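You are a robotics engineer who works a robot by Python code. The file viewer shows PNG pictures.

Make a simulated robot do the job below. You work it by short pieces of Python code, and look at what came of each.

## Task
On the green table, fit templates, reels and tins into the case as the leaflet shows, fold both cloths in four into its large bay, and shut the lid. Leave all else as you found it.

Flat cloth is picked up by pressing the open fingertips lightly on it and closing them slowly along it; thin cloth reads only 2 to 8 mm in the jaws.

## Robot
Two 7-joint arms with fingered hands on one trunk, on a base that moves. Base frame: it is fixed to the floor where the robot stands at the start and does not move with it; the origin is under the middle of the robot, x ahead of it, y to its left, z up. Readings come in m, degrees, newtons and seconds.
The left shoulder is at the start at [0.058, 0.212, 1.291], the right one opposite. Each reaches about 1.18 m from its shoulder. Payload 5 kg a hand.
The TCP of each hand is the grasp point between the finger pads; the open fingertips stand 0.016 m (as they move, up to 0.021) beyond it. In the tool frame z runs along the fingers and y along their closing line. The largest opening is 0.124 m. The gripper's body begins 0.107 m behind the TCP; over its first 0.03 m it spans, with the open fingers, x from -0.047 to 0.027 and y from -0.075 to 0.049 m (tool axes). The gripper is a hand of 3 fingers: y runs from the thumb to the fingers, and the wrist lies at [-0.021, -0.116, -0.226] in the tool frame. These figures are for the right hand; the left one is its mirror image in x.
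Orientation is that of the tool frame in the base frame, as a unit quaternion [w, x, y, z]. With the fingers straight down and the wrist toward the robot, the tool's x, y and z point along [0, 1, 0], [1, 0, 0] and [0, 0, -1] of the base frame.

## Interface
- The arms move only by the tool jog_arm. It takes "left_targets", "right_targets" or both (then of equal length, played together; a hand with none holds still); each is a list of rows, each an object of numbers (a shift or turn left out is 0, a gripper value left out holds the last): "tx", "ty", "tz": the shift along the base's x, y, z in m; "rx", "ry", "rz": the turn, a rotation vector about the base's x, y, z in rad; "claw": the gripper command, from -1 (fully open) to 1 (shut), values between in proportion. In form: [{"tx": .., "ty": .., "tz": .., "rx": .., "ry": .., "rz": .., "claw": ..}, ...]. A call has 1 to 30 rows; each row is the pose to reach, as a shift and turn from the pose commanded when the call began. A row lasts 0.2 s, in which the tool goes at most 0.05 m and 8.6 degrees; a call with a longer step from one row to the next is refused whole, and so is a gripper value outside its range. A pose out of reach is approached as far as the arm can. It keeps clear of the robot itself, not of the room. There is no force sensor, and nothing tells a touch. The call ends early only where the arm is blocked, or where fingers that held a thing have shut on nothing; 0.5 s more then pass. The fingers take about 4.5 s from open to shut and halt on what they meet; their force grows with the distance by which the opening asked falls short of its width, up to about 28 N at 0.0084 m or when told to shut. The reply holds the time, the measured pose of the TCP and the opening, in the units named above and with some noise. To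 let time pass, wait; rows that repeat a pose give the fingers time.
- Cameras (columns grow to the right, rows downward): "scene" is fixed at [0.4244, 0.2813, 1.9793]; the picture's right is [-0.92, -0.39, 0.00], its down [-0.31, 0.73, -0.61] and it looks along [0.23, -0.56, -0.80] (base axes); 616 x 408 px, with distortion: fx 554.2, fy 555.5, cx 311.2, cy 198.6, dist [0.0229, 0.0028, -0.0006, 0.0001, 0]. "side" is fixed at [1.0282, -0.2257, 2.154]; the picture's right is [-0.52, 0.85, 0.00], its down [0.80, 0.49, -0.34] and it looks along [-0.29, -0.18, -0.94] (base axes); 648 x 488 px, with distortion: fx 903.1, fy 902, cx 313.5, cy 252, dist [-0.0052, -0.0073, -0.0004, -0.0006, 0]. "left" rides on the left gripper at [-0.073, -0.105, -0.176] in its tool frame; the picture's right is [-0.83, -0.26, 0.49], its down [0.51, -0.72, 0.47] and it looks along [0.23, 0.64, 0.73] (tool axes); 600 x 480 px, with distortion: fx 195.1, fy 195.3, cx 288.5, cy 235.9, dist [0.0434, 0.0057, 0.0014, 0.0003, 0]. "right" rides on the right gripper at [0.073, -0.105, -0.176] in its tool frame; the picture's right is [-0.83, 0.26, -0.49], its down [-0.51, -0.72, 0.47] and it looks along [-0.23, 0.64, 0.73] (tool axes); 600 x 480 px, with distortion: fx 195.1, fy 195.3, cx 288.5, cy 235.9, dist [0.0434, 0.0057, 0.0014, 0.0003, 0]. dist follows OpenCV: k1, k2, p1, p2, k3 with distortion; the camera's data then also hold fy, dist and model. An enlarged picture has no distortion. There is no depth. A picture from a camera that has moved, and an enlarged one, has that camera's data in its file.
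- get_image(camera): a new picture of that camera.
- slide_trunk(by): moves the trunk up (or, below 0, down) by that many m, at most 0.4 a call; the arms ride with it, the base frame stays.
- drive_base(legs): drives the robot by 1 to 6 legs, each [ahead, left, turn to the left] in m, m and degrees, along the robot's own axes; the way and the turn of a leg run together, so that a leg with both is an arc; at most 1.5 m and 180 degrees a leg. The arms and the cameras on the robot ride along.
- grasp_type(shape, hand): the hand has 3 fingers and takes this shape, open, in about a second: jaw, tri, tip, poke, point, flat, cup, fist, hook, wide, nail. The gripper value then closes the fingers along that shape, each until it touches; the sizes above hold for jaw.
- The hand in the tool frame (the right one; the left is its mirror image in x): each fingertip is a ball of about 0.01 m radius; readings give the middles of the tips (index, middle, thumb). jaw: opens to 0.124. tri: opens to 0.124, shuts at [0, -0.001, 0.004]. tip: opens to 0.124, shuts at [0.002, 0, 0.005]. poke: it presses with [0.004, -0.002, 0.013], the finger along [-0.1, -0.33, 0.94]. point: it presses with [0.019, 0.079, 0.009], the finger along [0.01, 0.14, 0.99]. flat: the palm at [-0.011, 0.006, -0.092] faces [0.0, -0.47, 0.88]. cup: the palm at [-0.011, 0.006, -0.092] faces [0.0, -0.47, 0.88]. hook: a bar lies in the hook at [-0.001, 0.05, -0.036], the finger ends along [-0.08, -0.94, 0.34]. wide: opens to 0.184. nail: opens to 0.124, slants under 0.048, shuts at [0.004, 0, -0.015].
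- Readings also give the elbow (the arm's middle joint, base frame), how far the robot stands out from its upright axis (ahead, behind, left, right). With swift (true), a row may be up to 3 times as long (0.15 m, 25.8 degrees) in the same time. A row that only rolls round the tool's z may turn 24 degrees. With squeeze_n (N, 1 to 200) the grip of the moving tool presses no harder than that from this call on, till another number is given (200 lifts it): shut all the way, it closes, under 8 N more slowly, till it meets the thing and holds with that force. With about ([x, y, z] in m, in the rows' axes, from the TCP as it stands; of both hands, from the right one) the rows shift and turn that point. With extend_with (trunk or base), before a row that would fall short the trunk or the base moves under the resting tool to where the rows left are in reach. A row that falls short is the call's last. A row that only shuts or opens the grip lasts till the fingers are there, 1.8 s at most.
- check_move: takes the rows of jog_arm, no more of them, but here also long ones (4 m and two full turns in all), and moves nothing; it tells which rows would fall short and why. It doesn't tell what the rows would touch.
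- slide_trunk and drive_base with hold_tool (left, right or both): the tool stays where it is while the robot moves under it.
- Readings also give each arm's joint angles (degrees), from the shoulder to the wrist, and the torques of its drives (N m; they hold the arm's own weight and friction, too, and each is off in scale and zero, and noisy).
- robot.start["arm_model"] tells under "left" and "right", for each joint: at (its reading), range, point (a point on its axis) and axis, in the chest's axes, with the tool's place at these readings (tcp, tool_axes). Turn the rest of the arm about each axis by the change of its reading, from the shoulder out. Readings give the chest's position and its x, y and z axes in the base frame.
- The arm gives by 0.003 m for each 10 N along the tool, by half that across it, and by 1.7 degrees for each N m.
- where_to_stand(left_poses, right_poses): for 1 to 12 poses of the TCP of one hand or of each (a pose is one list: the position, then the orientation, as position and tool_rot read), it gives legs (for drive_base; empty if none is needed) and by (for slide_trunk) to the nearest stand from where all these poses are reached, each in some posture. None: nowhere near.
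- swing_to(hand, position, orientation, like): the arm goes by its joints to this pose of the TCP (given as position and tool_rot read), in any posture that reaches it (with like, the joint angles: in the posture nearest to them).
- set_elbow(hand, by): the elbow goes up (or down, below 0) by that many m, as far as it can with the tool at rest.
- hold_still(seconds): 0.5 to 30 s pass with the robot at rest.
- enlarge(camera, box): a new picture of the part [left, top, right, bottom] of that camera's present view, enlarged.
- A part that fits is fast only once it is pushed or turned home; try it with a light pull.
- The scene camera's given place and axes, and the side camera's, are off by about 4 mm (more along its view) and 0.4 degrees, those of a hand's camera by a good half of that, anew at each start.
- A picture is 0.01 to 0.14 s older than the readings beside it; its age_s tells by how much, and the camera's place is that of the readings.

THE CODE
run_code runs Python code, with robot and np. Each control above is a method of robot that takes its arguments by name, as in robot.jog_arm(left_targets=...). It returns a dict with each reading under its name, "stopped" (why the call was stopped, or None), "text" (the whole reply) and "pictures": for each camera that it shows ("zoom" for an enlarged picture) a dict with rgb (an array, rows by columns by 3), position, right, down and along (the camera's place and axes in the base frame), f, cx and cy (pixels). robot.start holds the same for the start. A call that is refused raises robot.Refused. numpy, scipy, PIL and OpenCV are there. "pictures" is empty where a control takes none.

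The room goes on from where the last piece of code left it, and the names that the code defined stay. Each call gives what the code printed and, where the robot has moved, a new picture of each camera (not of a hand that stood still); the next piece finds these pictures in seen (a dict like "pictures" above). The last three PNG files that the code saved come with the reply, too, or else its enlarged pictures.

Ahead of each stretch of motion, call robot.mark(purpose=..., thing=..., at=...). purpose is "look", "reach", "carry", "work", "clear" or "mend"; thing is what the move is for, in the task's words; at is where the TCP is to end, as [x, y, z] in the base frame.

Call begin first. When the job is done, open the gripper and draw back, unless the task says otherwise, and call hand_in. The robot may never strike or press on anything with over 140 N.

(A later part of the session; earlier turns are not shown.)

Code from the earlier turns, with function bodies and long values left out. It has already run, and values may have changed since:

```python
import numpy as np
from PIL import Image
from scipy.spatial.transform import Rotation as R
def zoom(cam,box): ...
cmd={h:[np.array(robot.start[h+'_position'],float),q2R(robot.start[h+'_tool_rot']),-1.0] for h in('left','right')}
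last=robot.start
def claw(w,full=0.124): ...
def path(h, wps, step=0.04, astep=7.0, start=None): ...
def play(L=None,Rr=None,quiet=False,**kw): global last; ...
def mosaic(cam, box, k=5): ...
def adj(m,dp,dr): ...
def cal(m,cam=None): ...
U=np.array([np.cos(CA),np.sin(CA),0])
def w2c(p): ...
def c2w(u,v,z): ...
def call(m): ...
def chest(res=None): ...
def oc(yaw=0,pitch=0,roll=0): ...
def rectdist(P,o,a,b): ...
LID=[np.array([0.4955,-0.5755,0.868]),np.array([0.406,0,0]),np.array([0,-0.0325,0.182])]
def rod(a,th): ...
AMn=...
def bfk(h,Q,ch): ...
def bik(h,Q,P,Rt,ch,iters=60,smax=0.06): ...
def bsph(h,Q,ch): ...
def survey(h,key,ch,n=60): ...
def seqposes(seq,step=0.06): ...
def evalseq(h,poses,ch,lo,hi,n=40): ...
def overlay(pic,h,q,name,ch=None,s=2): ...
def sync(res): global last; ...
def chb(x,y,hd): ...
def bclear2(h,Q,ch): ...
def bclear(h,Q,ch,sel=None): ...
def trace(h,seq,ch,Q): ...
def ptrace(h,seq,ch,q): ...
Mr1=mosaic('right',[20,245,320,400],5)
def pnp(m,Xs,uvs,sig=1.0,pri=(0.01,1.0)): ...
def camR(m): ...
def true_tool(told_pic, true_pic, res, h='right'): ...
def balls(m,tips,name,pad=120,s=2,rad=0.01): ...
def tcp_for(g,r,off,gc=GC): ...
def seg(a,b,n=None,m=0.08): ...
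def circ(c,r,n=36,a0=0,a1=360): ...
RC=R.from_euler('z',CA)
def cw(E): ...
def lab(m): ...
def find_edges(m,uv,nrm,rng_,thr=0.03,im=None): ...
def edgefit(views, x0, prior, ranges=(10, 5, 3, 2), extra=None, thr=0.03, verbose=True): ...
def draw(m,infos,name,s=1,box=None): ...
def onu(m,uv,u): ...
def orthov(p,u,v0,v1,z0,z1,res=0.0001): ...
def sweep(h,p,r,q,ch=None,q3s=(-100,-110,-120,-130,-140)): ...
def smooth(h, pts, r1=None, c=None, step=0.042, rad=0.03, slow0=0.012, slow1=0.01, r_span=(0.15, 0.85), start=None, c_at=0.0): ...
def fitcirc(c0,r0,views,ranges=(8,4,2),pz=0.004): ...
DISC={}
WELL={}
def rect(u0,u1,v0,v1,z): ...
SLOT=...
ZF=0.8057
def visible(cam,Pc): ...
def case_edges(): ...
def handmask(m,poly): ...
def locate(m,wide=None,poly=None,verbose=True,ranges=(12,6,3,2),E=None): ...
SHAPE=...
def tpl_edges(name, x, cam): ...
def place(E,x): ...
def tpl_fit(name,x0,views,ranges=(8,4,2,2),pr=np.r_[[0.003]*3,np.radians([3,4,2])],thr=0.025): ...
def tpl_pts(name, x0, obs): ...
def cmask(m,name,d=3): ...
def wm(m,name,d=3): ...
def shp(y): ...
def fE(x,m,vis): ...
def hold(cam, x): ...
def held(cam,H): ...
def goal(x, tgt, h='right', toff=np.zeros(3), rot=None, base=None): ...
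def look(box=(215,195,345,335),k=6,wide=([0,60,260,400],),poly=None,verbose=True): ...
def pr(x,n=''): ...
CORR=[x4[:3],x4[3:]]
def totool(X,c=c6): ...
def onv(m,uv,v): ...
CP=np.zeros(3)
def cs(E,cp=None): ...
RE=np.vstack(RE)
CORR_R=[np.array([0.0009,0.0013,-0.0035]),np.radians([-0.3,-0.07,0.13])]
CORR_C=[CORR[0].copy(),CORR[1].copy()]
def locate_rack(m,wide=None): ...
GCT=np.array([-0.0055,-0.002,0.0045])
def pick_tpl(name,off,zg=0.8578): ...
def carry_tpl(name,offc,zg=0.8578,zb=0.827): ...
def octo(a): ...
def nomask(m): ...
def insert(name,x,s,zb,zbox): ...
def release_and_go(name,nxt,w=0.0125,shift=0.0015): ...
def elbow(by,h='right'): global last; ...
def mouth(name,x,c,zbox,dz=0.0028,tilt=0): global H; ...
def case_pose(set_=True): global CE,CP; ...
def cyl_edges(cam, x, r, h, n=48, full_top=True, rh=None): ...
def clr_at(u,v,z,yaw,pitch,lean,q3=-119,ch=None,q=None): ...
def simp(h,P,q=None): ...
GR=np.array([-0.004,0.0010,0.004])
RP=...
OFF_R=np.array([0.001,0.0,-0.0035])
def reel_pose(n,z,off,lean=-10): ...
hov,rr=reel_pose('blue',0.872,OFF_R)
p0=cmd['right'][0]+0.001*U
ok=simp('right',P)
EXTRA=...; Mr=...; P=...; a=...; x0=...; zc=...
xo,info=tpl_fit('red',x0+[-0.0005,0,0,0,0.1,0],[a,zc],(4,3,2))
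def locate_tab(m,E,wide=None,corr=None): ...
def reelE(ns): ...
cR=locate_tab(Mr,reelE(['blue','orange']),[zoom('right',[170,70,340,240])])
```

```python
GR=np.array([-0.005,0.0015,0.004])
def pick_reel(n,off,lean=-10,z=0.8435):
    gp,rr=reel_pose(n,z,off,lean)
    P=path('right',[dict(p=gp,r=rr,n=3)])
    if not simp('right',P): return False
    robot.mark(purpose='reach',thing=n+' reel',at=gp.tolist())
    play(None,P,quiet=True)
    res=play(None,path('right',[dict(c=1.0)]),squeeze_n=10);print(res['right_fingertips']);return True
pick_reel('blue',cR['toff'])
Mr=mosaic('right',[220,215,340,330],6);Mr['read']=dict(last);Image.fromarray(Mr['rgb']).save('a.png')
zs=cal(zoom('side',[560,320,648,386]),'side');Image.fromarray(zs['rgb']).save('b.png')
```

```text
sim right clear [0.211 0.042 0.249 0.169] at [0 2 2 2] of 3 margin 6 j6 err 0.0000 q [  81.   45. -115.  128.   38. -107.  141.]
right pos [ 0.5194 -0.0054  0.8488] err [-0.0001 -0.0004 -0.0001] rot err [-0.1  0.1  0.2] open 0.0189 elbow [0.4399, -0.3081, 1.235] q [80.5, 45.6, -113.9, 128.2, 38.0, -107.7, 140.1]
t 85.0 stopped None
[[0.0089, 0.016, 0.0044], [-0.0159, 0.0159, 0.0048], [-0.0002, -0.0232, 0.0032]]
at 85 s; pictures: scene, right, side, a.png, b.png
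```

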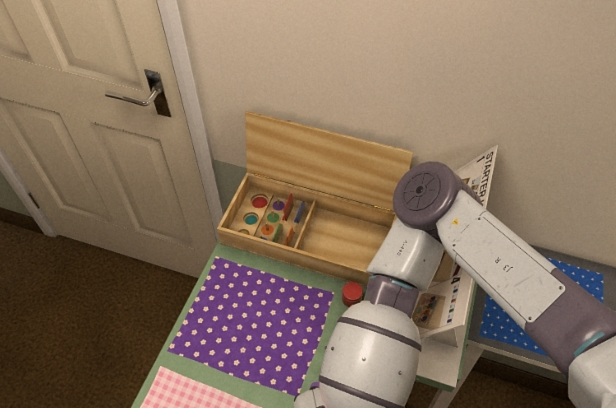

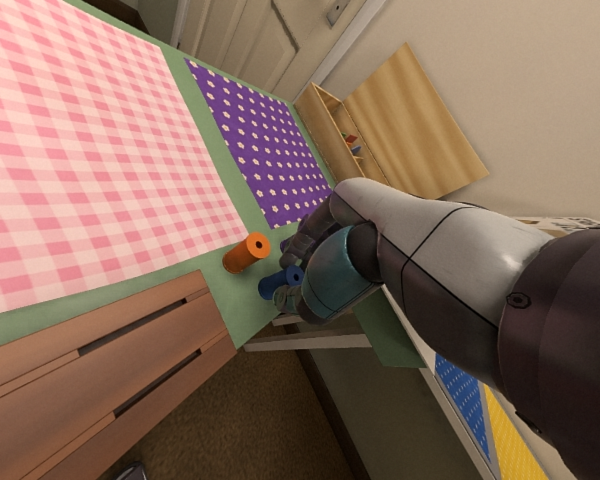

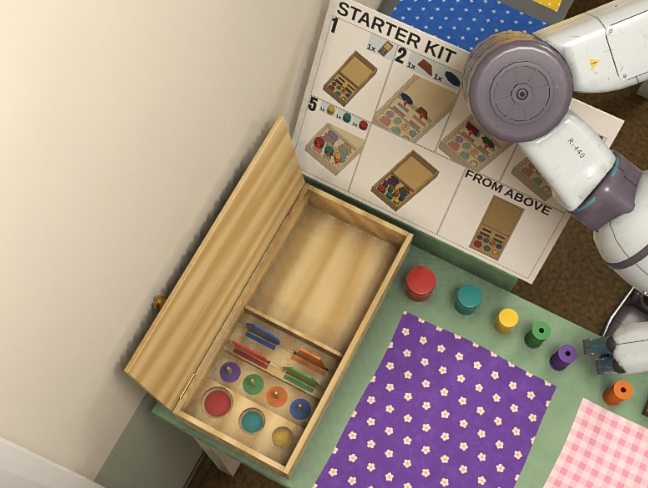

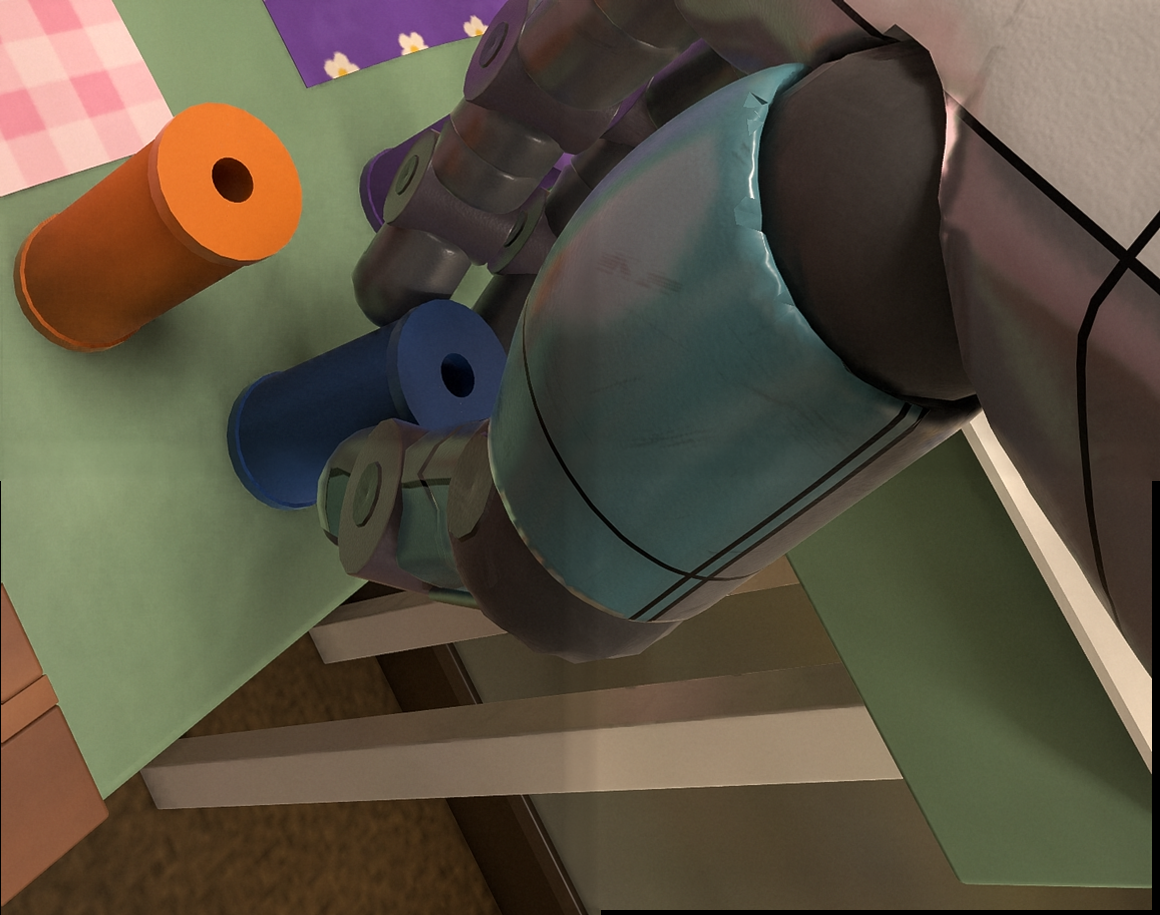

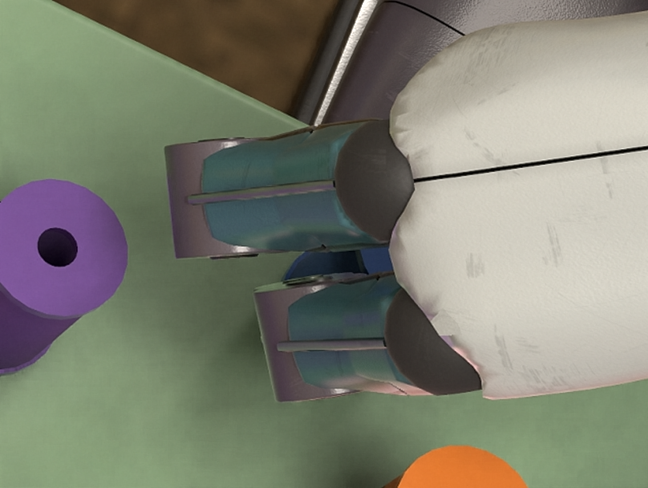

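```python
HP2=(np.array([(318,470),(318,540),(345,580),(480,615),(570,665),(680,640),(985,410),(1160,760),(1160,0),(490,0),(455,100),(380,190),(350,280),(372,322),(400,318),(440,294),(480,312),(503,350),(490,415),(385,415),(335,440)])-[Mr['cx'],Mr['cy']])/Mr['f']
def cylE(cam,x,r,h,rb=None,rh=None):
    Q=R.from_rotvec(x[3:6]);o=Q.inv().apply(w2c(cam['position'])-x[:3]);az=np.arctan2(o[1],o[0]);rb=rb or r;hw=np.arccos(min(0.99,rb/np.hypot(o[0],o[1])))
    E=[circ((0,0,h),r,48),circ((0,0,0),r,30,np.degrees(az-hw)+8,np.degrees(az+hw)-4)]
    for s in(-1,1):
        a=az+s*hw;E.append(seg((rb*np.cos(a),rb*np.sin(a),0.005),(rb*np.cos(a),rb*np.sin(a),h-0.005),24,0))
    if rh: E.append(circ((0,0,h),rh,20))
    return np.vstack(E)
def cyl_fit(x0,views,r,h,rb=None,rh=None,ranges=(6,4,2,1.5),pr_=np.r_[[0.003]*3,np.radians([3,3,0.01])]):
    x=np.array(x0,float)
    for rg_ in(ranges[:2],ranges[2:]):
        vs=[]
        for m in views:
            E=cylE(m,x,r,h,rb,rh);E=E[visible(m,place(E,x)[:,:3])];vs.append((m,lambda x,m=m,E=E:(m,cw(place(E,x)))))
        x,sd_,info=edgefit(vs,x,pr_,rg_,thr=0.025,verbose=rg_[-1]<2)
    print(' pose',x[:3],np.degrees(x[3:]).round(2),'sd',sd_[:3],np.degrees(sd_[3:]).round(2));return x,info
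RH=0.0547
def reel_fit(x0,views,ranges=(8,5,2.5,1.5)): return cyl_fit(x0,views,0.014,RH,0.0133,0.0039,ranges)
CORR_R=[cR['position']-Mr1['position']*0-cR['position']+np.array([0.0025,0.0014,-0.003]),np.radians([-0.24,0.05,0.15])]
cG=locate_tab(Mr,reelE(['orange']),[zoom('right',[170,60,340,240])]);cG['mask']=handmask(cG,HP2)
xo_,info=reel_fit(np.r_[*RP['orange'][:2],0.7975,0,0,0],[nomask(cG)])
xr,info2=reel_fit(np.r_[*RP['blue'][:2],0.7975,0,0,0],[cG],(14,6,3,1.5));draw(cG,[info[0],info2[0]],'a.png',s=1.8,box=[0,80,560,560])
print('in tool',totool(RC.apply(xr[:3]),cG),totool(RC.apply(xr[:3]+R.from_rotvec(xr[3:]).apply([0,0,RH])),cG))
```

```text
edges 55/56 rms 0.25 px
 flowers 69 cam corr [ 0.0025  0.0012 -0.0031] [-0.24  0.08  0.17] sd [0.0001 0.0001 0.0001] [0.016 0.018 0.01 ]
tool off [ 0.0027  0.0005 -0.0024] tips [[0.5366, -0.0463, 0.841], [0.5165, -0.0602, 0.8451], [0.5068, -0.0193, 0.8424]]
 edges 141/146 rms 0.29 px
 pose [ 0.5638 -0.0138  0.7975] [-0.2   0.04  0.  ] sd [0.0001 0.0001 0.0002] [0.09 0.07 0.01]
 edges 86/146 rms 0.22 px
 pose [ 0.5164 -0.0401  0.798 ] [-0.47 -0.29  0.  ] sd [0.0001 0.0003 0.0005] [0.19 0.09 0.01]
in tool [ 0.0039 -0.0023  0.0484] [-0.006  -0.0008 -0.0054]
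at 85 s; pictures: a.png
```

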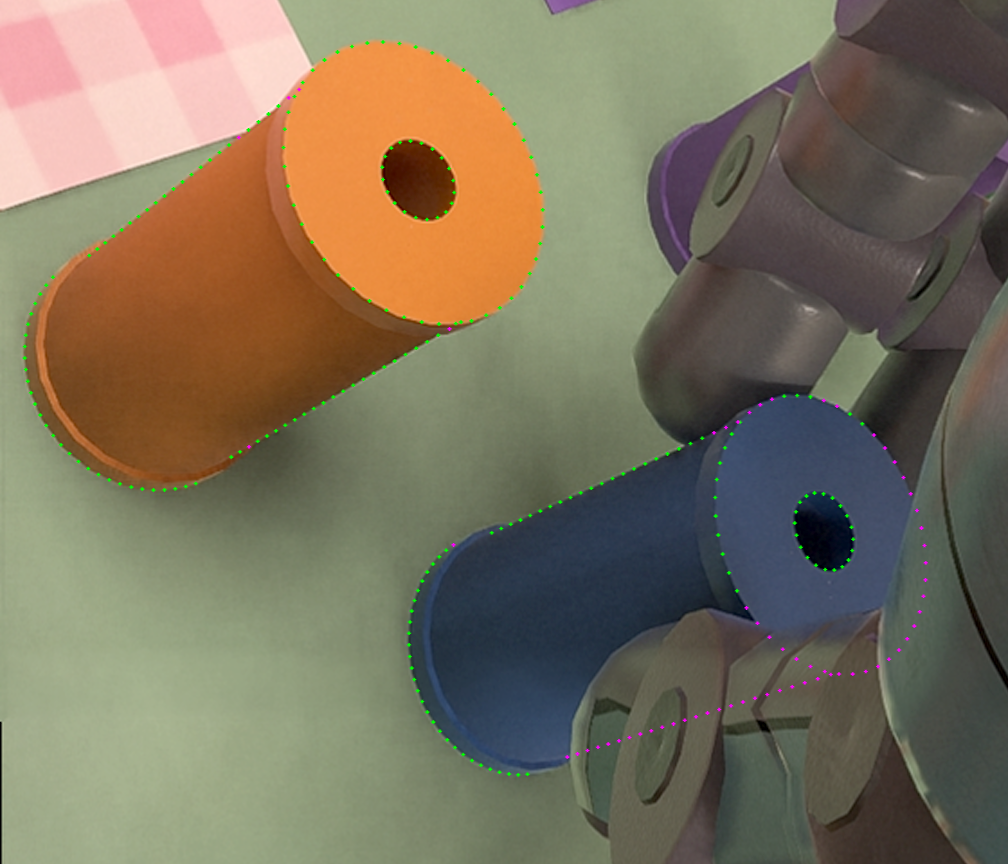

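```python
def fingers(yf,yt):
    # sample spheres (x,y,z,r) along the three fingers in the tool frame
    S=[];w=yf-yt-0.02;k=np.clip(1-w/0.12,0,1)
    for t in np.linspace(0,1,5): S.append((-0.001,yt-0.0115*k*t,0.003-0.025*t,0.0105+0.001*t))
    for t in np.linspace(0.25,1,4): S.append((-0.001,yt-0.0115*k-0.008*k*t,-0.022-0.03*t,0.012+0.002*t))
    for x,dx in((0.0075,0.004),(-0.017,-0.005)):
        for t in np.linspace(0,1,4): S.append((x,yf+0.0097*k*t,0.005-0.0145*t,0.0095+0.0005*t))
        for t in np.linspace(0.25,1,4): S.append((x+dx*t,yf+0.0097*k+0.014*k*t,-0.0095-0.025*t,0.0105+0.001*t))
    return np.array(S)
def dbox(P,lo,hi): return np.linalg.norm(np.maximum(np.maximum(np.array(lo)-P,P-np.array(hi)),0),axis=-1)
def dcyl(P,c,r,top): return np.hypot(np.maximum(np.hypot(P[:,0]-c[0],P[:,1]-c[1])-r,0),np.maximum(P[:,2]-top,0))
from matplotlib.path import Path as MPath
TP={'green':np.r_[0.7635,-0.4390,ZF,0,0,0],'red':np.r_[0.7631,-0.5237,ZF,0,np.radians(5.3),0]}
def dtpl(P,n):
    x=TP[n];Pl=R.from_rotvec(x[3:]).inv().apply(P-x[:3]);S=np.array(SHAPE[n]);q=Pl[:,1:];d=np.full(len(P),9.)
    for a,b in zip(S,np.roll(S,-1,0)):
        t=np.clip((q-a)@(b-a)/((b-a)@(b-a)),0,1);d=np.minimum(d,np.linalg.norm(q-a-t[:,None]*(b-a),axis=1))
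    d[MPath(S).contains_points(q)]=0
    return np.hypot(d,np.maximum(np.abs(Pl[:,0])-0.0015,0))
def pin(n): return cs([*DISC[n][:2],ZF])[0]
def well(n): return cs([*WELL[n][:2],ZF])[0]
def case_clear(S,reels=(),tins=()):
    P=S[:,:3];r=S[:,3];d={}
    du,dv=CP[:2]
    d['left']=dbox(P,(0.49,-0.3964+dv,0.79),(0.9015+du,-0.3884+dv,0.8677));d['right']=dbox(P,(0.49,-0.575+dv,0.79),(0.9015+du,-0.5665+dv,0.8677));d['far']=dbox(P,(0.8935+du,-0.575,0.79),(0.9015+du,-0.3884,0.8677))
    d['lid']=rectdist(P,*LID)
    for n in TP: d['t_'+n]=dtpl(P,n)
    for n in reels: d['r_'+n]=dcyl(P,pin(n),0.014,ZF+RH)
    for n in tins: d['n_'+n]=dcyl(P,well(n),WELL[n][3]-0.002,ZF+0.04)
    m={k:(v-r).min() for k,v in d.items()};k=min(m,key=m.get);return m[k],k
def hand_at(bot,objtool,r,yf,yt,mirror=False):
    # spheres in the case frame when the held thing's bottom centre (objtool in the tool frame) is at bot
    S=fingers(yf,yt);Rc=RC.inv()*r
    if mirror: S[:,0]*=-1
    return np.c_[Rc.apply(S[:,:3]-objtool)+bot,S[:,3]]
ob=np.array([0.0039,-0.0023,0.0484])
for n,others in(('blue',()),('orange',('blue',)),('purple',('blue','orange')),('green',('blue','orange','purple')),('green',('blue','orange')),('purple',('blue','orange','green'))):
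    s=''
    for yaw in(-40,-30,-20,-10,0,10,20,30):
        best=None
        for hgt in np.arange(0,0.024,0.001):
            c,k=case_clear(hand_at(pin(n)+[0,0,hgt],ob,oc(yaw,-2,-10),0.026,-0.026),others)
            if c>0.001: best=hgt;break
            kk=k
        s+=' | %d: %s'%(yaw,'%.0f %s'%(best*1000,kk if best>0 else '') if best is not None else 'no '+k)
    print(n,s)
```

```text
Traceback (most recent call last):
  File "code72", line 13, in <module>
    from matplotlib.path import Path as MPath
ModuleNotFoundError: No module named 'matplotlib'
at 85 s; pictures: none, as the robot has not moved
```

```python
TP={'green':np.r_[0.7635,-0.4390,ZF,0,0,0],'red':np.r_[0.7631,-0.5237,ZF,0,np.radians(5.3),0]}
def dtpl(P,n):
    x=TP[n];Pl=R.from_rotvec(x[3:]).inv().apply(P-x[:3]);S=np.array(SHAPE[n]);q=Pl[:,1:];d=np.full(len(P),9.);ins=np.ones(len(P),bool)
    for a,b in zip(S,np.roll(S,-1,0)):
        t=np.clip((q-a)@(b-a)/((b-a)@(b-a)),0,1);d=np.minimum(d,np.linalg.norm(q-a-t[:,None]*(b-a),axis=1))
        ins&=((b-a)[0]*(q-a)[:,1]-(b-a)[1]*(q-a)[:,0])>=0
    d[ins]=0
    return np.hypot(d,np.maximum(np.abs(Pl[:,0])-0.0015,0))
def pin(n): return cs([*DISC[n][:2],ZF])[0]
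def well(n): return cs([*WELL[n][:2],ZF])[0]
def case_clear(S,reels=(),tins=()):
    P=S[:,:3];r=S[:,3];d={}
    du,dv=CP[:2]
    d['left']=dbox(P,(0.49,-0.3964+dv,0.79),(0.9015+du,-0.3884+dv,0.8677));d['right']=dbox(P,(0.49,-0.575+dv,0.79),(0.9015+du,-0.5665+dv,0.8677));d['far']=dbox(P,(0.8935+du,-0.575,0.79),(0.9015+du,-0.3884,0.8677))
    d['lid']=rectdist(P,*LID)
    for n in TP: d['t_'+n]=dtpl(P,n)
    for n in reels: d['r_'+n]=dcyl(P,pin(n),0.014,ZF+RH)
    for n in tins: d['n_'+n]=dcyl(P,well(n),WELL[n][3]-0.002,ZF+0.04)
    m={k:(v-r).min() for k,v in d.items()};k=min(m,key=m.get);return m[k],k
def hand_at(bot,objtool,r,yf,yt,mirror=False):
    S=fingers(yf,yt);Rc=RC.inv()*r
    if mirror: S[:,0]*=-1
    return np.c_[Rc.apply(S[:,:3]-objtool)+bot,S[:,3]]
ob=np.array([0.0039,-0.0023,0.0484])
for n,others in(('blue',()),('orange',('blue',)),('purple',('blue','orange')),('green',('blue','orange','purple')),('green',('blue','orange')),('purple',('blue','orange','green'))):
    s=''
    for yaw in(-50,-40,-30,-20,-10,0,10,20,30):
        best=None
        for hgt in np.arange(0,0.024,0.001):
            c,k=case_clear(hand_at(pin(n)+[0,0,hgt],ob,oc(yaw,-2,-10),0.026,-0.026),others)
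            if c>0.001: best=hgt;break
            kk=k
        s+=' | %d: %s'%(yaw,'%.0f %s'%(best*1000,kk if best>0 else '') if best is not None else 'no '+k)
    print(n,s)
```

```text
blue  | -50: no left | -40: no left | -30: no left | -20: 14 left | -10: 0  | 0: 10 t_green | 10: no left | 20: no left | 30: no left
orange  | -50: 17 r_blue | -40: 0  | -30: 0  | -20: 5 t_green | -10: 11 t_green | 0: 13 t_green | 10: 9 t_green | 20: 0  | 30: 3 r_blue
purple  | -50: no lid | -40: no lid | -30: no right | -20: no right | -10: 23 right | 0: 20 t_red | 10: 21 t_red | 20: 20 t_red | 30: 19 t_red
green  | -50: 18 r_purple | -40: 18 r_purple | -30: 14 r_purple | -20: 14 t_red | -10: 20 t_red | 0: 20 t_red | 10: 21 t_red | 20: 20 t_red | 30: 19 t_red
green  | -50: 17 r_orange | -40: 0  | -30: 0  | -20: 14 t_red | -10: 20 t_red | 0: 20 t_red | 10: 21 t_red | 20: 20 t_red | 30: 19 t_red
purple  | -50: no lid | -40: no lid | -30: no right | -20: no right | -10: 23 right | 0: 20 t_red | 10: 21 t_red | 20: 20 t_red | 30: 19 t_red
at 85 s; pictures: none, as the robot has not moved
```

```python
ZP=0.8342
def carry_reel(n,ob,yaw,offc,lean=-10,zb=ZP+0.005):
    r=oc(yaw,-2,lean);b=pin(n).copy();b[2]=zb;tg=RC.apply(b)-r.apply(ob)-offc;p0=cmd['right'][0]
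    P=smooth('right',[[p0[0],p0[1],0.945],[tg[0],tg[1],0.945],tg],r1=r,slow0=0.01,step=0.045,rad=0.022,r_span=(0.38,0.86))
    if simp('right',P):
        robot.mark(purpose='carry',thing=n+' reel',at=tg.tolist())
        res=play(None,P);print(res['right_fingertips'],bclear2('right',np.array([res['right_joint angles']]),chest()));return True
def look_reel(H,zbox,fit=True):
    CORR[0],CORR[1]=CORR_C
    c=look(box=(205,200,345,335),poly=HP2);x0=held(c,H);x0[5]=0;pr(x0,'no slip');z=cal(zoom('scene',zbox),'scene')
    x,info=reel_fit(x0,[c,z],(5,3,2,1.5))
    uv=info[0][0];draw(c,[c['inf'],info[0]],'a.png',s=1.6,box=[*(uv.min(0)-130),*(uv.max(0)+130)]);uv=info[1][0];draw(z,[info[1]],'b.png',s=2.5,box=[*(uv.min(0)-70),*(uv.max(0)+90)])
    return c,x,z
def hold(cam,x):
    Q=camR(cam).inv();return Q.apply(RC.apply(x[:3])-cam['position']),Q*RC*R.from_rotvec(x[3:6])
def held_cyl(cam,H):
    Q=camR(cam);ax=(RC.inv()*Q*H[1]).apply([0,0,1]);return np.r_[w2c(cam['position']+Q.apply(H[0])),np.cross([0,0,1],ax)]
_held=held
def held(cam,H): return held_cyl(cam,H)
H=hold(cG,xr);OFF_C=np.array([0.0,-0.0035,-0.0037])
ob=totool(RC.apply(xr[:3]),cG)
if carry_reel('blue',ob,-10,OFF_C):
    ZB=[205,185,308,253];c1,x1,z=look_reel(H,ZB);print('pin',pin('blue'))
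```

```text
sim right clear [0.1   0.044 0.155 0.182] at [12  0 17  0] of 18 margin 3 j6 err 0.0001 q [  95.   66. -116.   83.   48.  -34.   52.]
right pos [ 0.8279 -0.3621  0.8919] err [ 0.0003 -0.0003  0.0006] rot err [0.  0.1 0. ] open 0.0164 elbow [0.335, -0.4101, 1.3399] q [97.1, 65.2, -118.8, 83.2, 48.4, -33.0, 53.2]
t 89.1 stopped None
[[0.0079, 0.0154, 0.0048], [-0.0146, 0.0147, 0.0044], [0.0, -0.0228, 0.0045]] [[0.1198 0.0957 0.1547 0.2187]]
 edges 176/442 rms 0.40 px
 flowers 28 cam corr [ 0.0008 -0.0032 -0.0033] [-0.4   0.27  0.16] sd [0.0003 0.0002 0.0002] [0.036 0.074 0.012]
no slip [ 0.8023 -0.4213  0.8403] [-0.15 -0.07  0.  ]
 edges 74/130 rms 0.35 px
 edges 74/130 rms 0.59 px
 pose [ 0.8028 -0.4235  0.839 ] [-2.02  0.18 -0.  ] sd [0.0001 0.0002 0.0003] [0.15 0.13 0.01]
pin [ 0.8016 -0.421   0.8057]
at 89 s; pictures: scene, right, side, a.png, b.png
```

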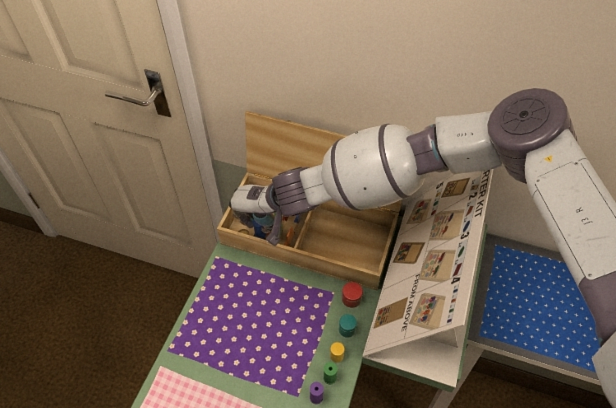

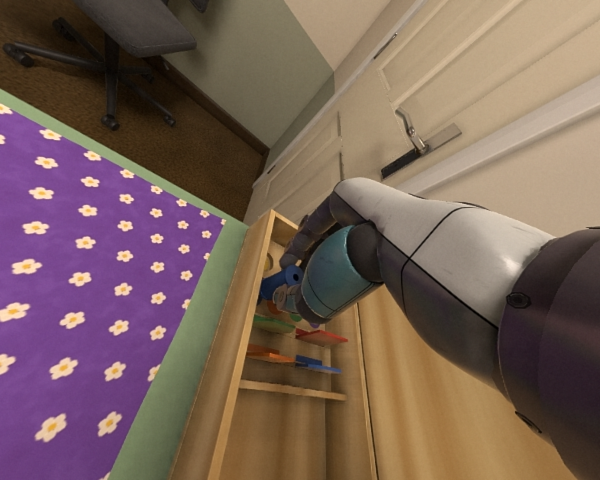

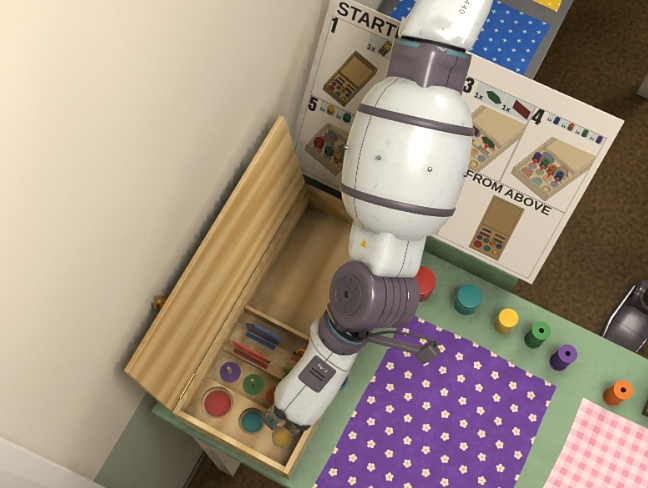

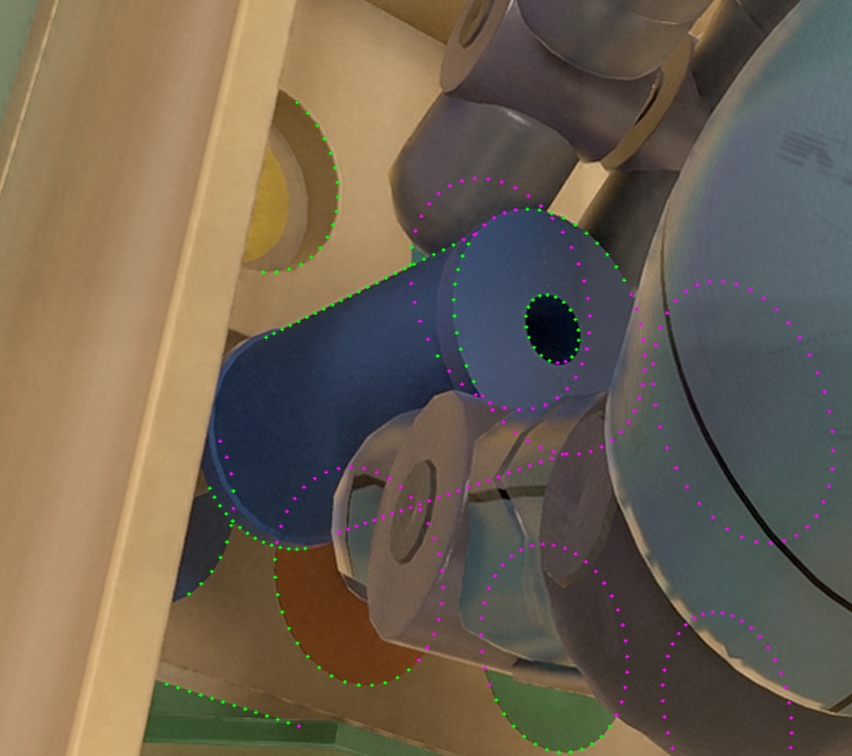

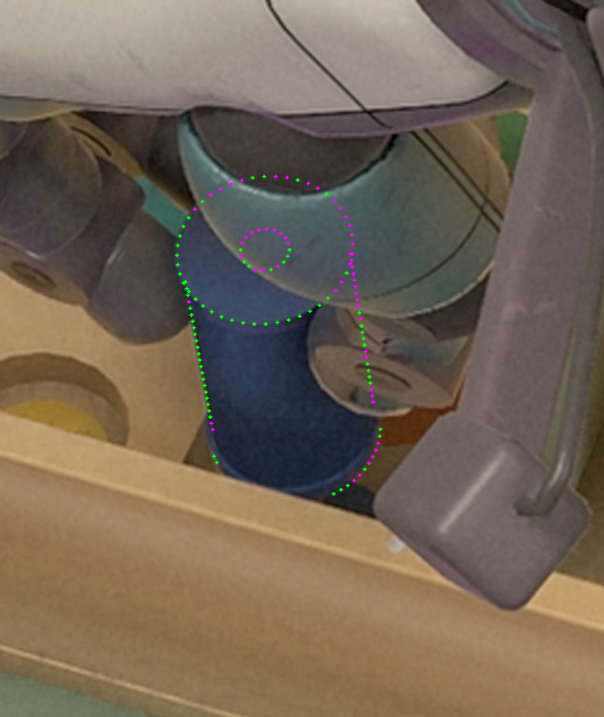

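```python
def nomask_vis(m): return nomask(m)
for vs,nm in(([c1],'hand'),([c1,wm(z,'blue',4)],'both')):
    print(nm);x,info=reel_fit(x1,vs,(5,3,2,1.5))
uv=info[0][0];draw(c1,[info[0]],'a.png',s=3,box=[*(uv.min(0)-20),*(uv.max(0)+20)]);uv=info[1][0];draw(z,[info[1]],'b.png',s=4,box=[*(uv.min(0)-30),*(uv.max(0)+30)])
```

```text
hand
 edges 73/131 rms 0.24 px
 pose [ 0.8022 -0.4228  0.8403] [-2.32 -0.17 -0.  ] sd [0.0002 0.0003 0.0005] [0.17 0.15 0.01]
both
 edges 73/130 rms 0.37 px
 edges 54/130 rms 0.47 px
 pose [ 0.8028 -0.4236  0.8389] [-2.01  0.22 -0.  ] sd [0.0002 0.0002 0.0004] [0.15 0.14 0.01]
at 89 s; pictures: a.png, b.png
```

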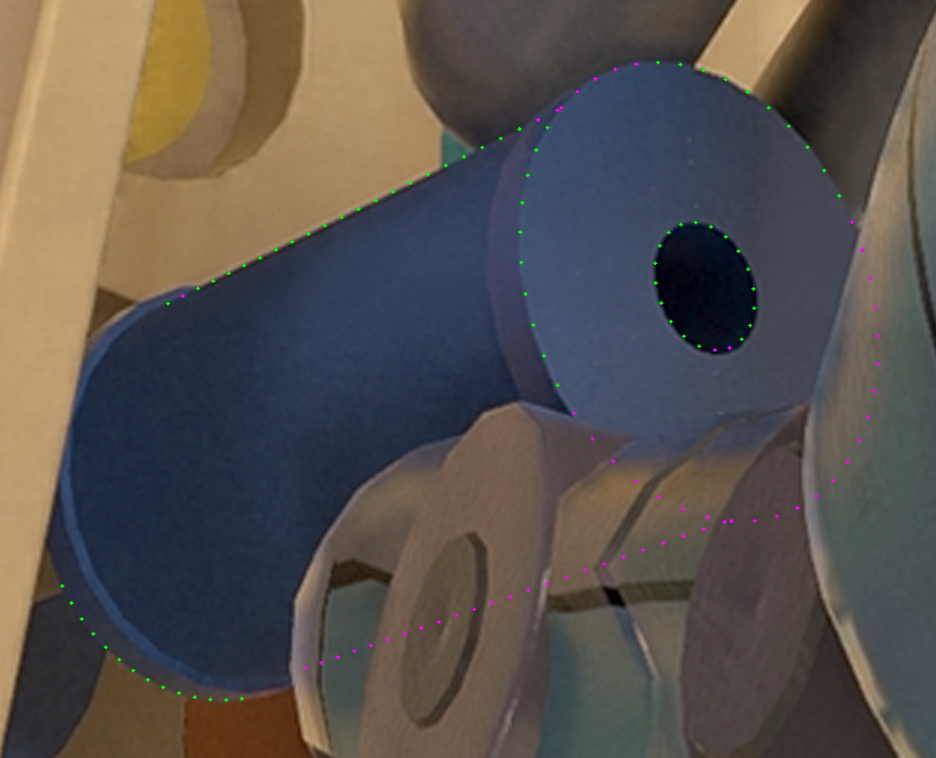

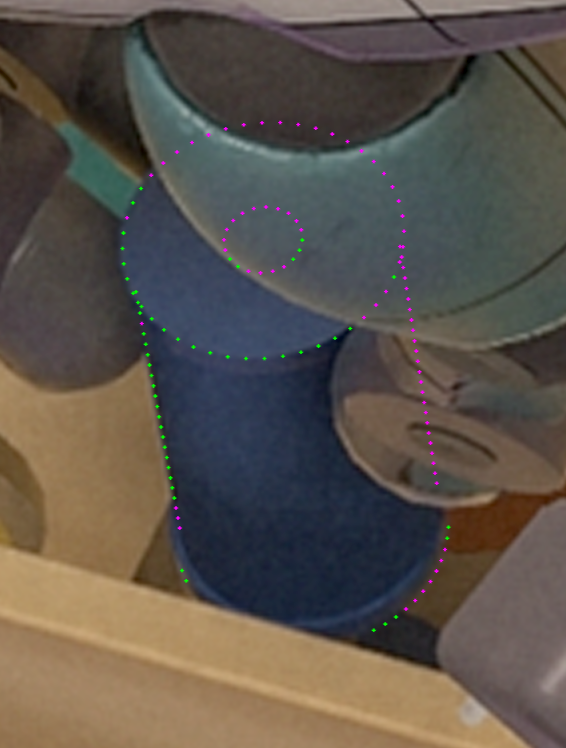

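```python
def seat_reel(n,x,c,hgt=0.0005):
    b=pin(n).copy();b[2]=ZP+0.0025
    p1,r1=goal(x,b,toff=c['toff']);e=np.array(c['read']['right_position'])-cmd['right'][0];p1=p1+0.5*e
    robot.mark(purpose='carry',thing=n+' reel',at=(p1+[0,0,ZF+hgt-b[2]]).tolist())
    res=play(None,path('right',[dict(p=p1,r=r1,n=2),dict(p=p1-[0,0,0.009],n=2)]))
    if res['right_position'][2]-cmd['right'][0][2]>0.0014: print('BLOCKED');return False
    if ZF+hgt<b[2]-0.0095: res=play(None,path('right',[dict(p=p1+[0,0,ZF+hgt-b[2]],step=0.007)]))
    return True
xm=(x+np.r_[0.8022,-0.4228,0.8403,np.radians([-2.32,-0.17,0])])/2;H=hold(c1,xm)
if seat_reel('blue',xm,c1):
    c2,x2,z=look_reel(H,ZB);print('tips',w2c(c2['tool'][0]+c2['tool'][1].apply(last['right_fingertips'])),last['right_joint torques'])
    ob2=totool(RC.apply(x2[:3]),c2);print(case_clear(hand_at(x2[:3],ob2,c2['tool'][1],0.026,-0.026)))
```

```text
right pos [ 0.8272 -0.362   0.88  ] err [ 0.0004 -0.0004  0.0001] rot err [ 0.1 -0.   0.1] open 0.0164 elbow [0.336, -0.4089, 1.3348] q [96.0, 65.0, -118.6, 81.7, 51.1, -30.3, 51.9]
t 90.3 stopped None
right pos [ 0.8268 -0.3614  0.8583] err [-0.      0.0002 -0.0001] rot err [0.1 0.1 0.1] open 0.0164 elbow [0.3419, -0.405, 1.3251] q [93.5, 64.0, -117.9, 80.1, 49.2, -29.0, 53.9]
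t 91.5 stopped None
 edges 104/409 rms 0.35 px
 flowers 29 cam corr [ 0.0005 -0.003  -0.0038] [-0.4   0.27  0.19] sd [0.0003 0.0001 0.0002] [0.03  0.073 0.011]
no slip [ 0.8012 -0.4203  0.8054] [0.1 0.  0. ]
 edges 41/93 rms 0.29 px
 edges 60/99 rms 0.53 px
 pose [ 0.8007 -0.4206  0.8062] [-0.92 -0.02  0.  ] sd [0.0004 0.0005 0.0004] [0.4  0.33 0.01]
tips [[ 0.8188 -0.4121  0.8493]
 [ 0.8143 -0.4338  0.8529]
 [ 0.7806 -0.4134  0.851 ]] [31.46, 2.26, 15.52, -1.26, -0.3, 0.5, -0.01]
(np.float64(0.001190253048217356), 't_green')
at 91 s; pictures: scene, right, side, a.png, b.png
```

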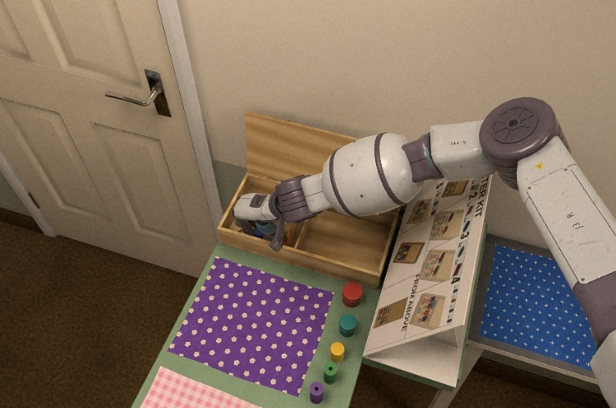

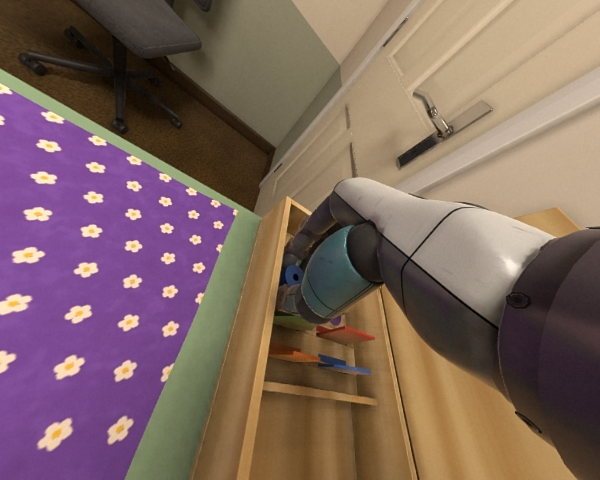

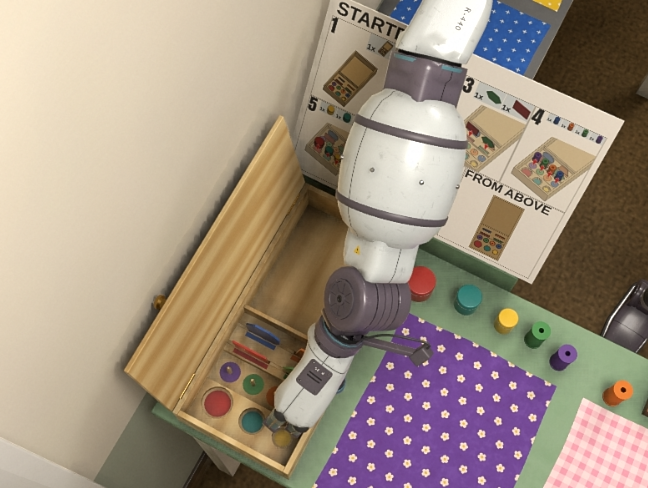

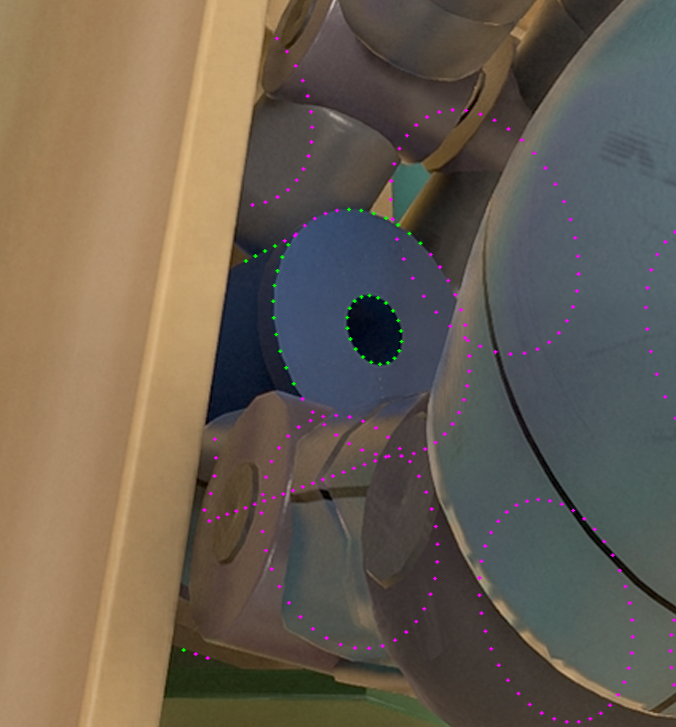

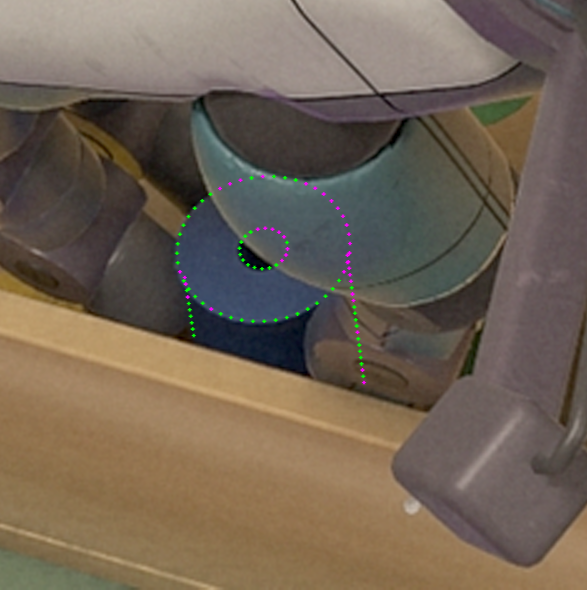

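```python
def release_go(thing,hov,rr,wn,nxt,w=0.031,r_span=(0.14,0.66),zt=0.92,shift=np.zeros(3)):
    p0=cmd['right'][0]+shift
    mk=lambda st=None:smooth('right',[[p0[0],p0[1],zt],[hov[0],hov[1],zt],hov],r1=rr,c=claw(wn),c_at=0.17,slow0=0.008,step=0.046,r_span=r_span,rad=0.02,start=st)
    if not simp('right',mk([p0,cmd['right'][1],claw(w)])): return False
    robot.mark(purpose='clear',thing=thing,at=(p0+[0,0,0.05]).tolist())
    res=play(None,path('right',[dict(p=p0,c=claw(w))]));print(res['right_fingertips'])
    if res['right_opening']<w-0.004: res=play(None,path('right',[dict(n=1)]));print(res['right_fingertips'])
    robot.mark(purpose='reach',thing=nxt,at=hov.tolist())
    res=play(None,mk());print(bclear2('right',np.array([res['right_joint angles']]),chest()));return True
def check_reels(ns):
    a=case_pose();zc=cal(zoom('scene',[220,180,323,248]),'scene');inf=[]
    for n in ns:
        x,s_,i=fitcirc(pin(n)+[0,0,RH],0.0039,[a,zc],(5,3,2),pz=0.002);print(n,'top',x,'off pin',x[:3]-pin(n)-[0,0,RH]);inf.append(i[0])
    draw(a,inf,'b.png');return a,zc
OFF_R=np.array([0.0022,0.0006,-0.0026])
hov,rr=reel_pose('orange',0.870,OFF_R)
if release_go('blue reel',hov,rr,0.044,'orange reel'):
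    check_reels(['blue'])
    Mr=mosaic('right',[190,190,380,370],5);Mr['read']=dict(last)
    cR=locate_tab(Mr,np.vstack([reelE(['orange']),RE]),[zoom('right',[170,60,380,240])]);draw(cR,[cR['inf']],'a.png',box=[0,100,800,700])
```

```text
sim right clear [0.105 0.062 0.147 0.195] at [ 4 15  0 15] of 16 margin 12 j4 err 0.0001 q [  85.   45. -115.  129.   31. -101.  122.]
right pos [ 0.8266 -0.3615  0.8586] err [-0.0002  0.0001  0.0002] rot err [ 0.1 -0.   0. ] open 0.0308 elbow [0.3419, -0.405, 1.3251] q [93.5, 64.0, -117.9, 80.1, 49.2, -29.0, 53.9]
t 92.7 stopped None
[[0.0099, 0.0245, 0.0049], [-0.0159, 0.0262, 0.0054], [0.0003, -0.0282, 0.0041]]
right pos [0.5628 0.0268 0.876 ] err [-0.0001 -0.0001  0.0004] rot err [-0.1  0.1 -0. ] open 0.0409 elbow [0.4528, -0.3041, 1.262] q [85.4, 45.0, -115.3, 129.3, 31.1, -100.6, 122.6]
t 96.6 stopped None
[[0.2181 0.0647 0.2639 0.1962]]
 edges 629/644 rms 0.25 px
case shift [-0.0013  0.0003] turn 0.14
blue top [ 0.801  -0.4206  0.8599  0.0039] off pin [-0.0006  0.0004 -0.0005]
 edges 105/554 rms 0.50 px
 flowers 37 cam corr [ 0.0021  0.0017 -0.0032] [-0.28  0.02  0.09] sd [0.0002 0.0002 0.0002] [0.041 0.043 0.011]
tool off [ 0.0023  0.001  -0.0025] tips [[0.5959, -0.0193, 0.868], [0.5814, -0.0389, 0.8733], [0.5392, 0.0097, 0.8683]]
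at 97 s; pictures: scene, right, side, b.png, a.png
```

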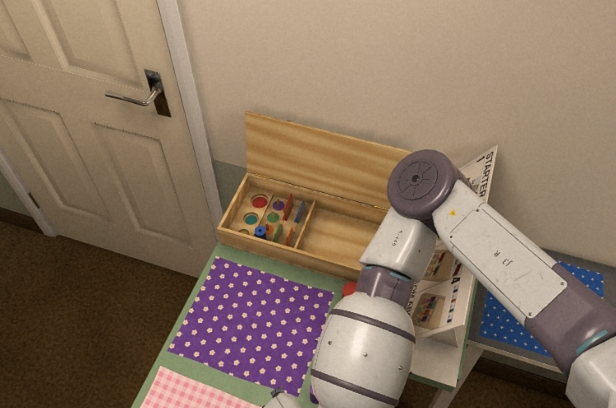

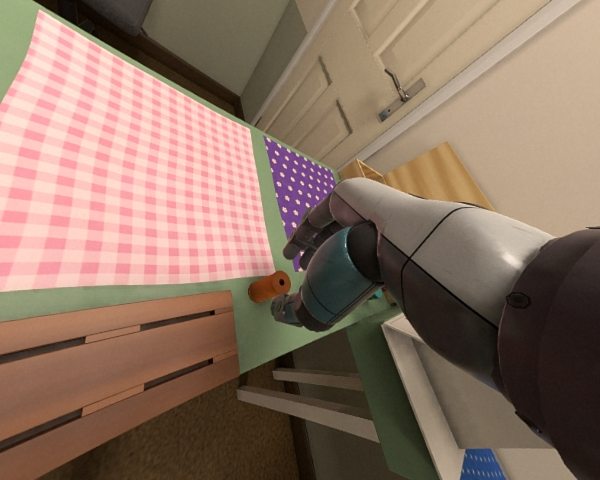

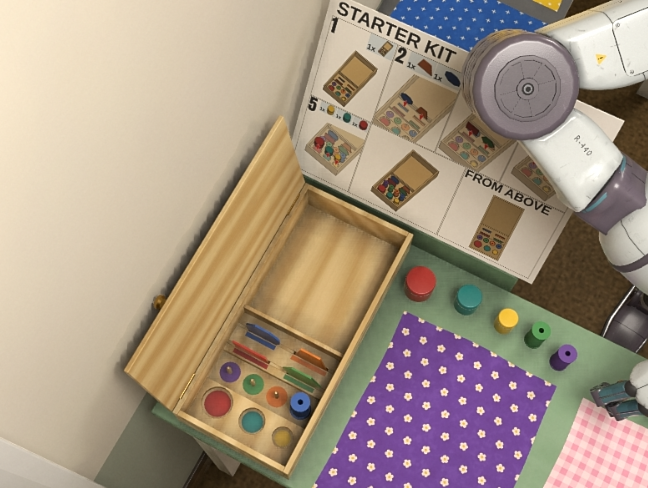

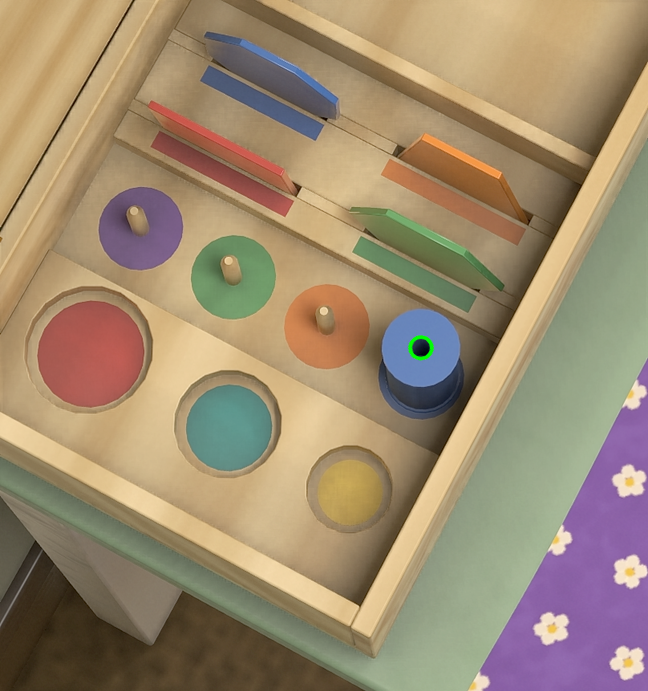

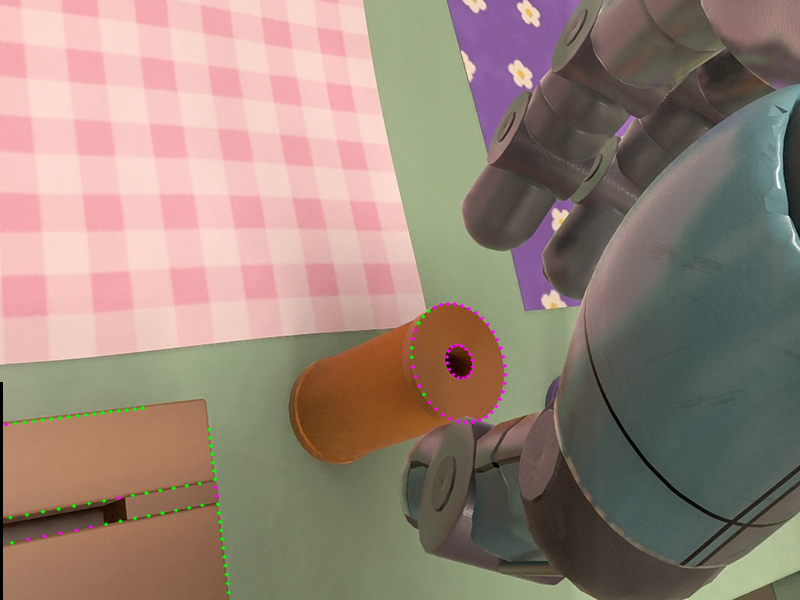

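```python
GR=np.array([-0.0048,-0.0003,0.004]);H_b=hold(cG,xr);H_bl=H
def inhand(n):
    # pose of the gripped reel in the camera frame, from the hand camera alone
    m=mosaic('right',[235,235,330,320],6);m['read']=dict(last);c=adj(m,*CORR_R);c['mask']=handmask(c,HP2)
    pt,rt=true_tool(m,c,m['read']);c['tool']=(pt,rt)
    x0=held(c,H_b);x,info=reel_fit(x0,[c],(12,6,3,1.5));draw(c,[info[0]],'c.png')
    ob=totool(RC.apply(x[:3]),c);print('in tool',ob,'inliers',info[0][1].sum());return hold(c,x),ob,info[0][1].sum()
if pick_reel('orange',cR['toff']):
    H,ob,k=inhand('orange')
    if k>55 and carry_reel('orange',ob,-33,np.array([0.0005,-0.003,-0.0035])):
        ZB=[215,180,318,248];c1,x1,z=look_reel(H,ZB);print('pin',pin('orange'))
```

```text
sim right clear [0.219 0.056 0.26  0.171] at [0 2 2 2] of 3 margin 15 j6 err 0.0000 q [  84.   44. -116.  127.   29.  -99.  123.]
right pos [0.5645 0.0252 0.849 ] err [ 0.0002 -0.0002 -0.0001] rot err [-0.1  0.1 -0. ] open 0.0182 elbow [0.452, -0.3008, 1.247] q [83.1, 44.4, -115.9, 126.8, 28.8, -99.1, 122.9]
t 99.5 stopped None
[[0.0089, 0.0167, 0.0055], [-0.0163, 0.0166, 0.0057], [0.0002, -0.0205, 0.0027]]
 edges 78/146 rms 0.29 px
 pose [ 0.564  -0.0159  0.7992] [-2.15  1.29 -0.  ] sd [0.0001 0.0004 0.0006] [0.19 0.11 0.01]
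in tool [ 0.0014 -0.0012  0.0479] inliers 78
sim right clear [0.111 0.058 0.109 0.182] at [11  0 17  0] of 18 margin 11 j4 err 0.0001 q [  93.   63. -113.   79.   45.  -48.   72.]
right pos [ 0.8319 -0.4017  0.8908] err [ 0.0003 -0.001   0.0006] rot err [ 0.1  0.1 -0. ] open 0.0161 elbow [0.3519, -0.4, 1.325] q [93.7, 63.0, -113.1, 79.5, 45.3, -48.2, 71.2]
t 103.5 stopped None
[[0.0089, 0.0167, 0.0055], [-0.0148, 0.0167, 0.0052], [0.0003, -0.0214, 0.0041]] [[0.1282 0.0924 0.1084 0.2161]]
 edges 320/585 rms 0.49 px
 flowers 11 cam corr [ 0.0014 -0.0028 -0.0038] [-0.39  0.3   0.14] sd [0.0003 0.0003 0.0002] [0.062 0.072 0.014]
no slip [ 0.8021 -0.4632  0.84  ] [-2.21  1.42  0.  ]
 edges 76/146 rms 0.31 px
 edges 76/146 rms 0.53 px
 pose [ 0.802  -0.4635  0.8395] [-2.2   1.55 -0.  ] sd [0.0001 0.0002 0.0004] [0.14 0.1  0.01]
pin [ 0.8017 -0.4612  0.8057]
at 104 s; pictures: scene, right, side, c.png, a.png, b.png
```

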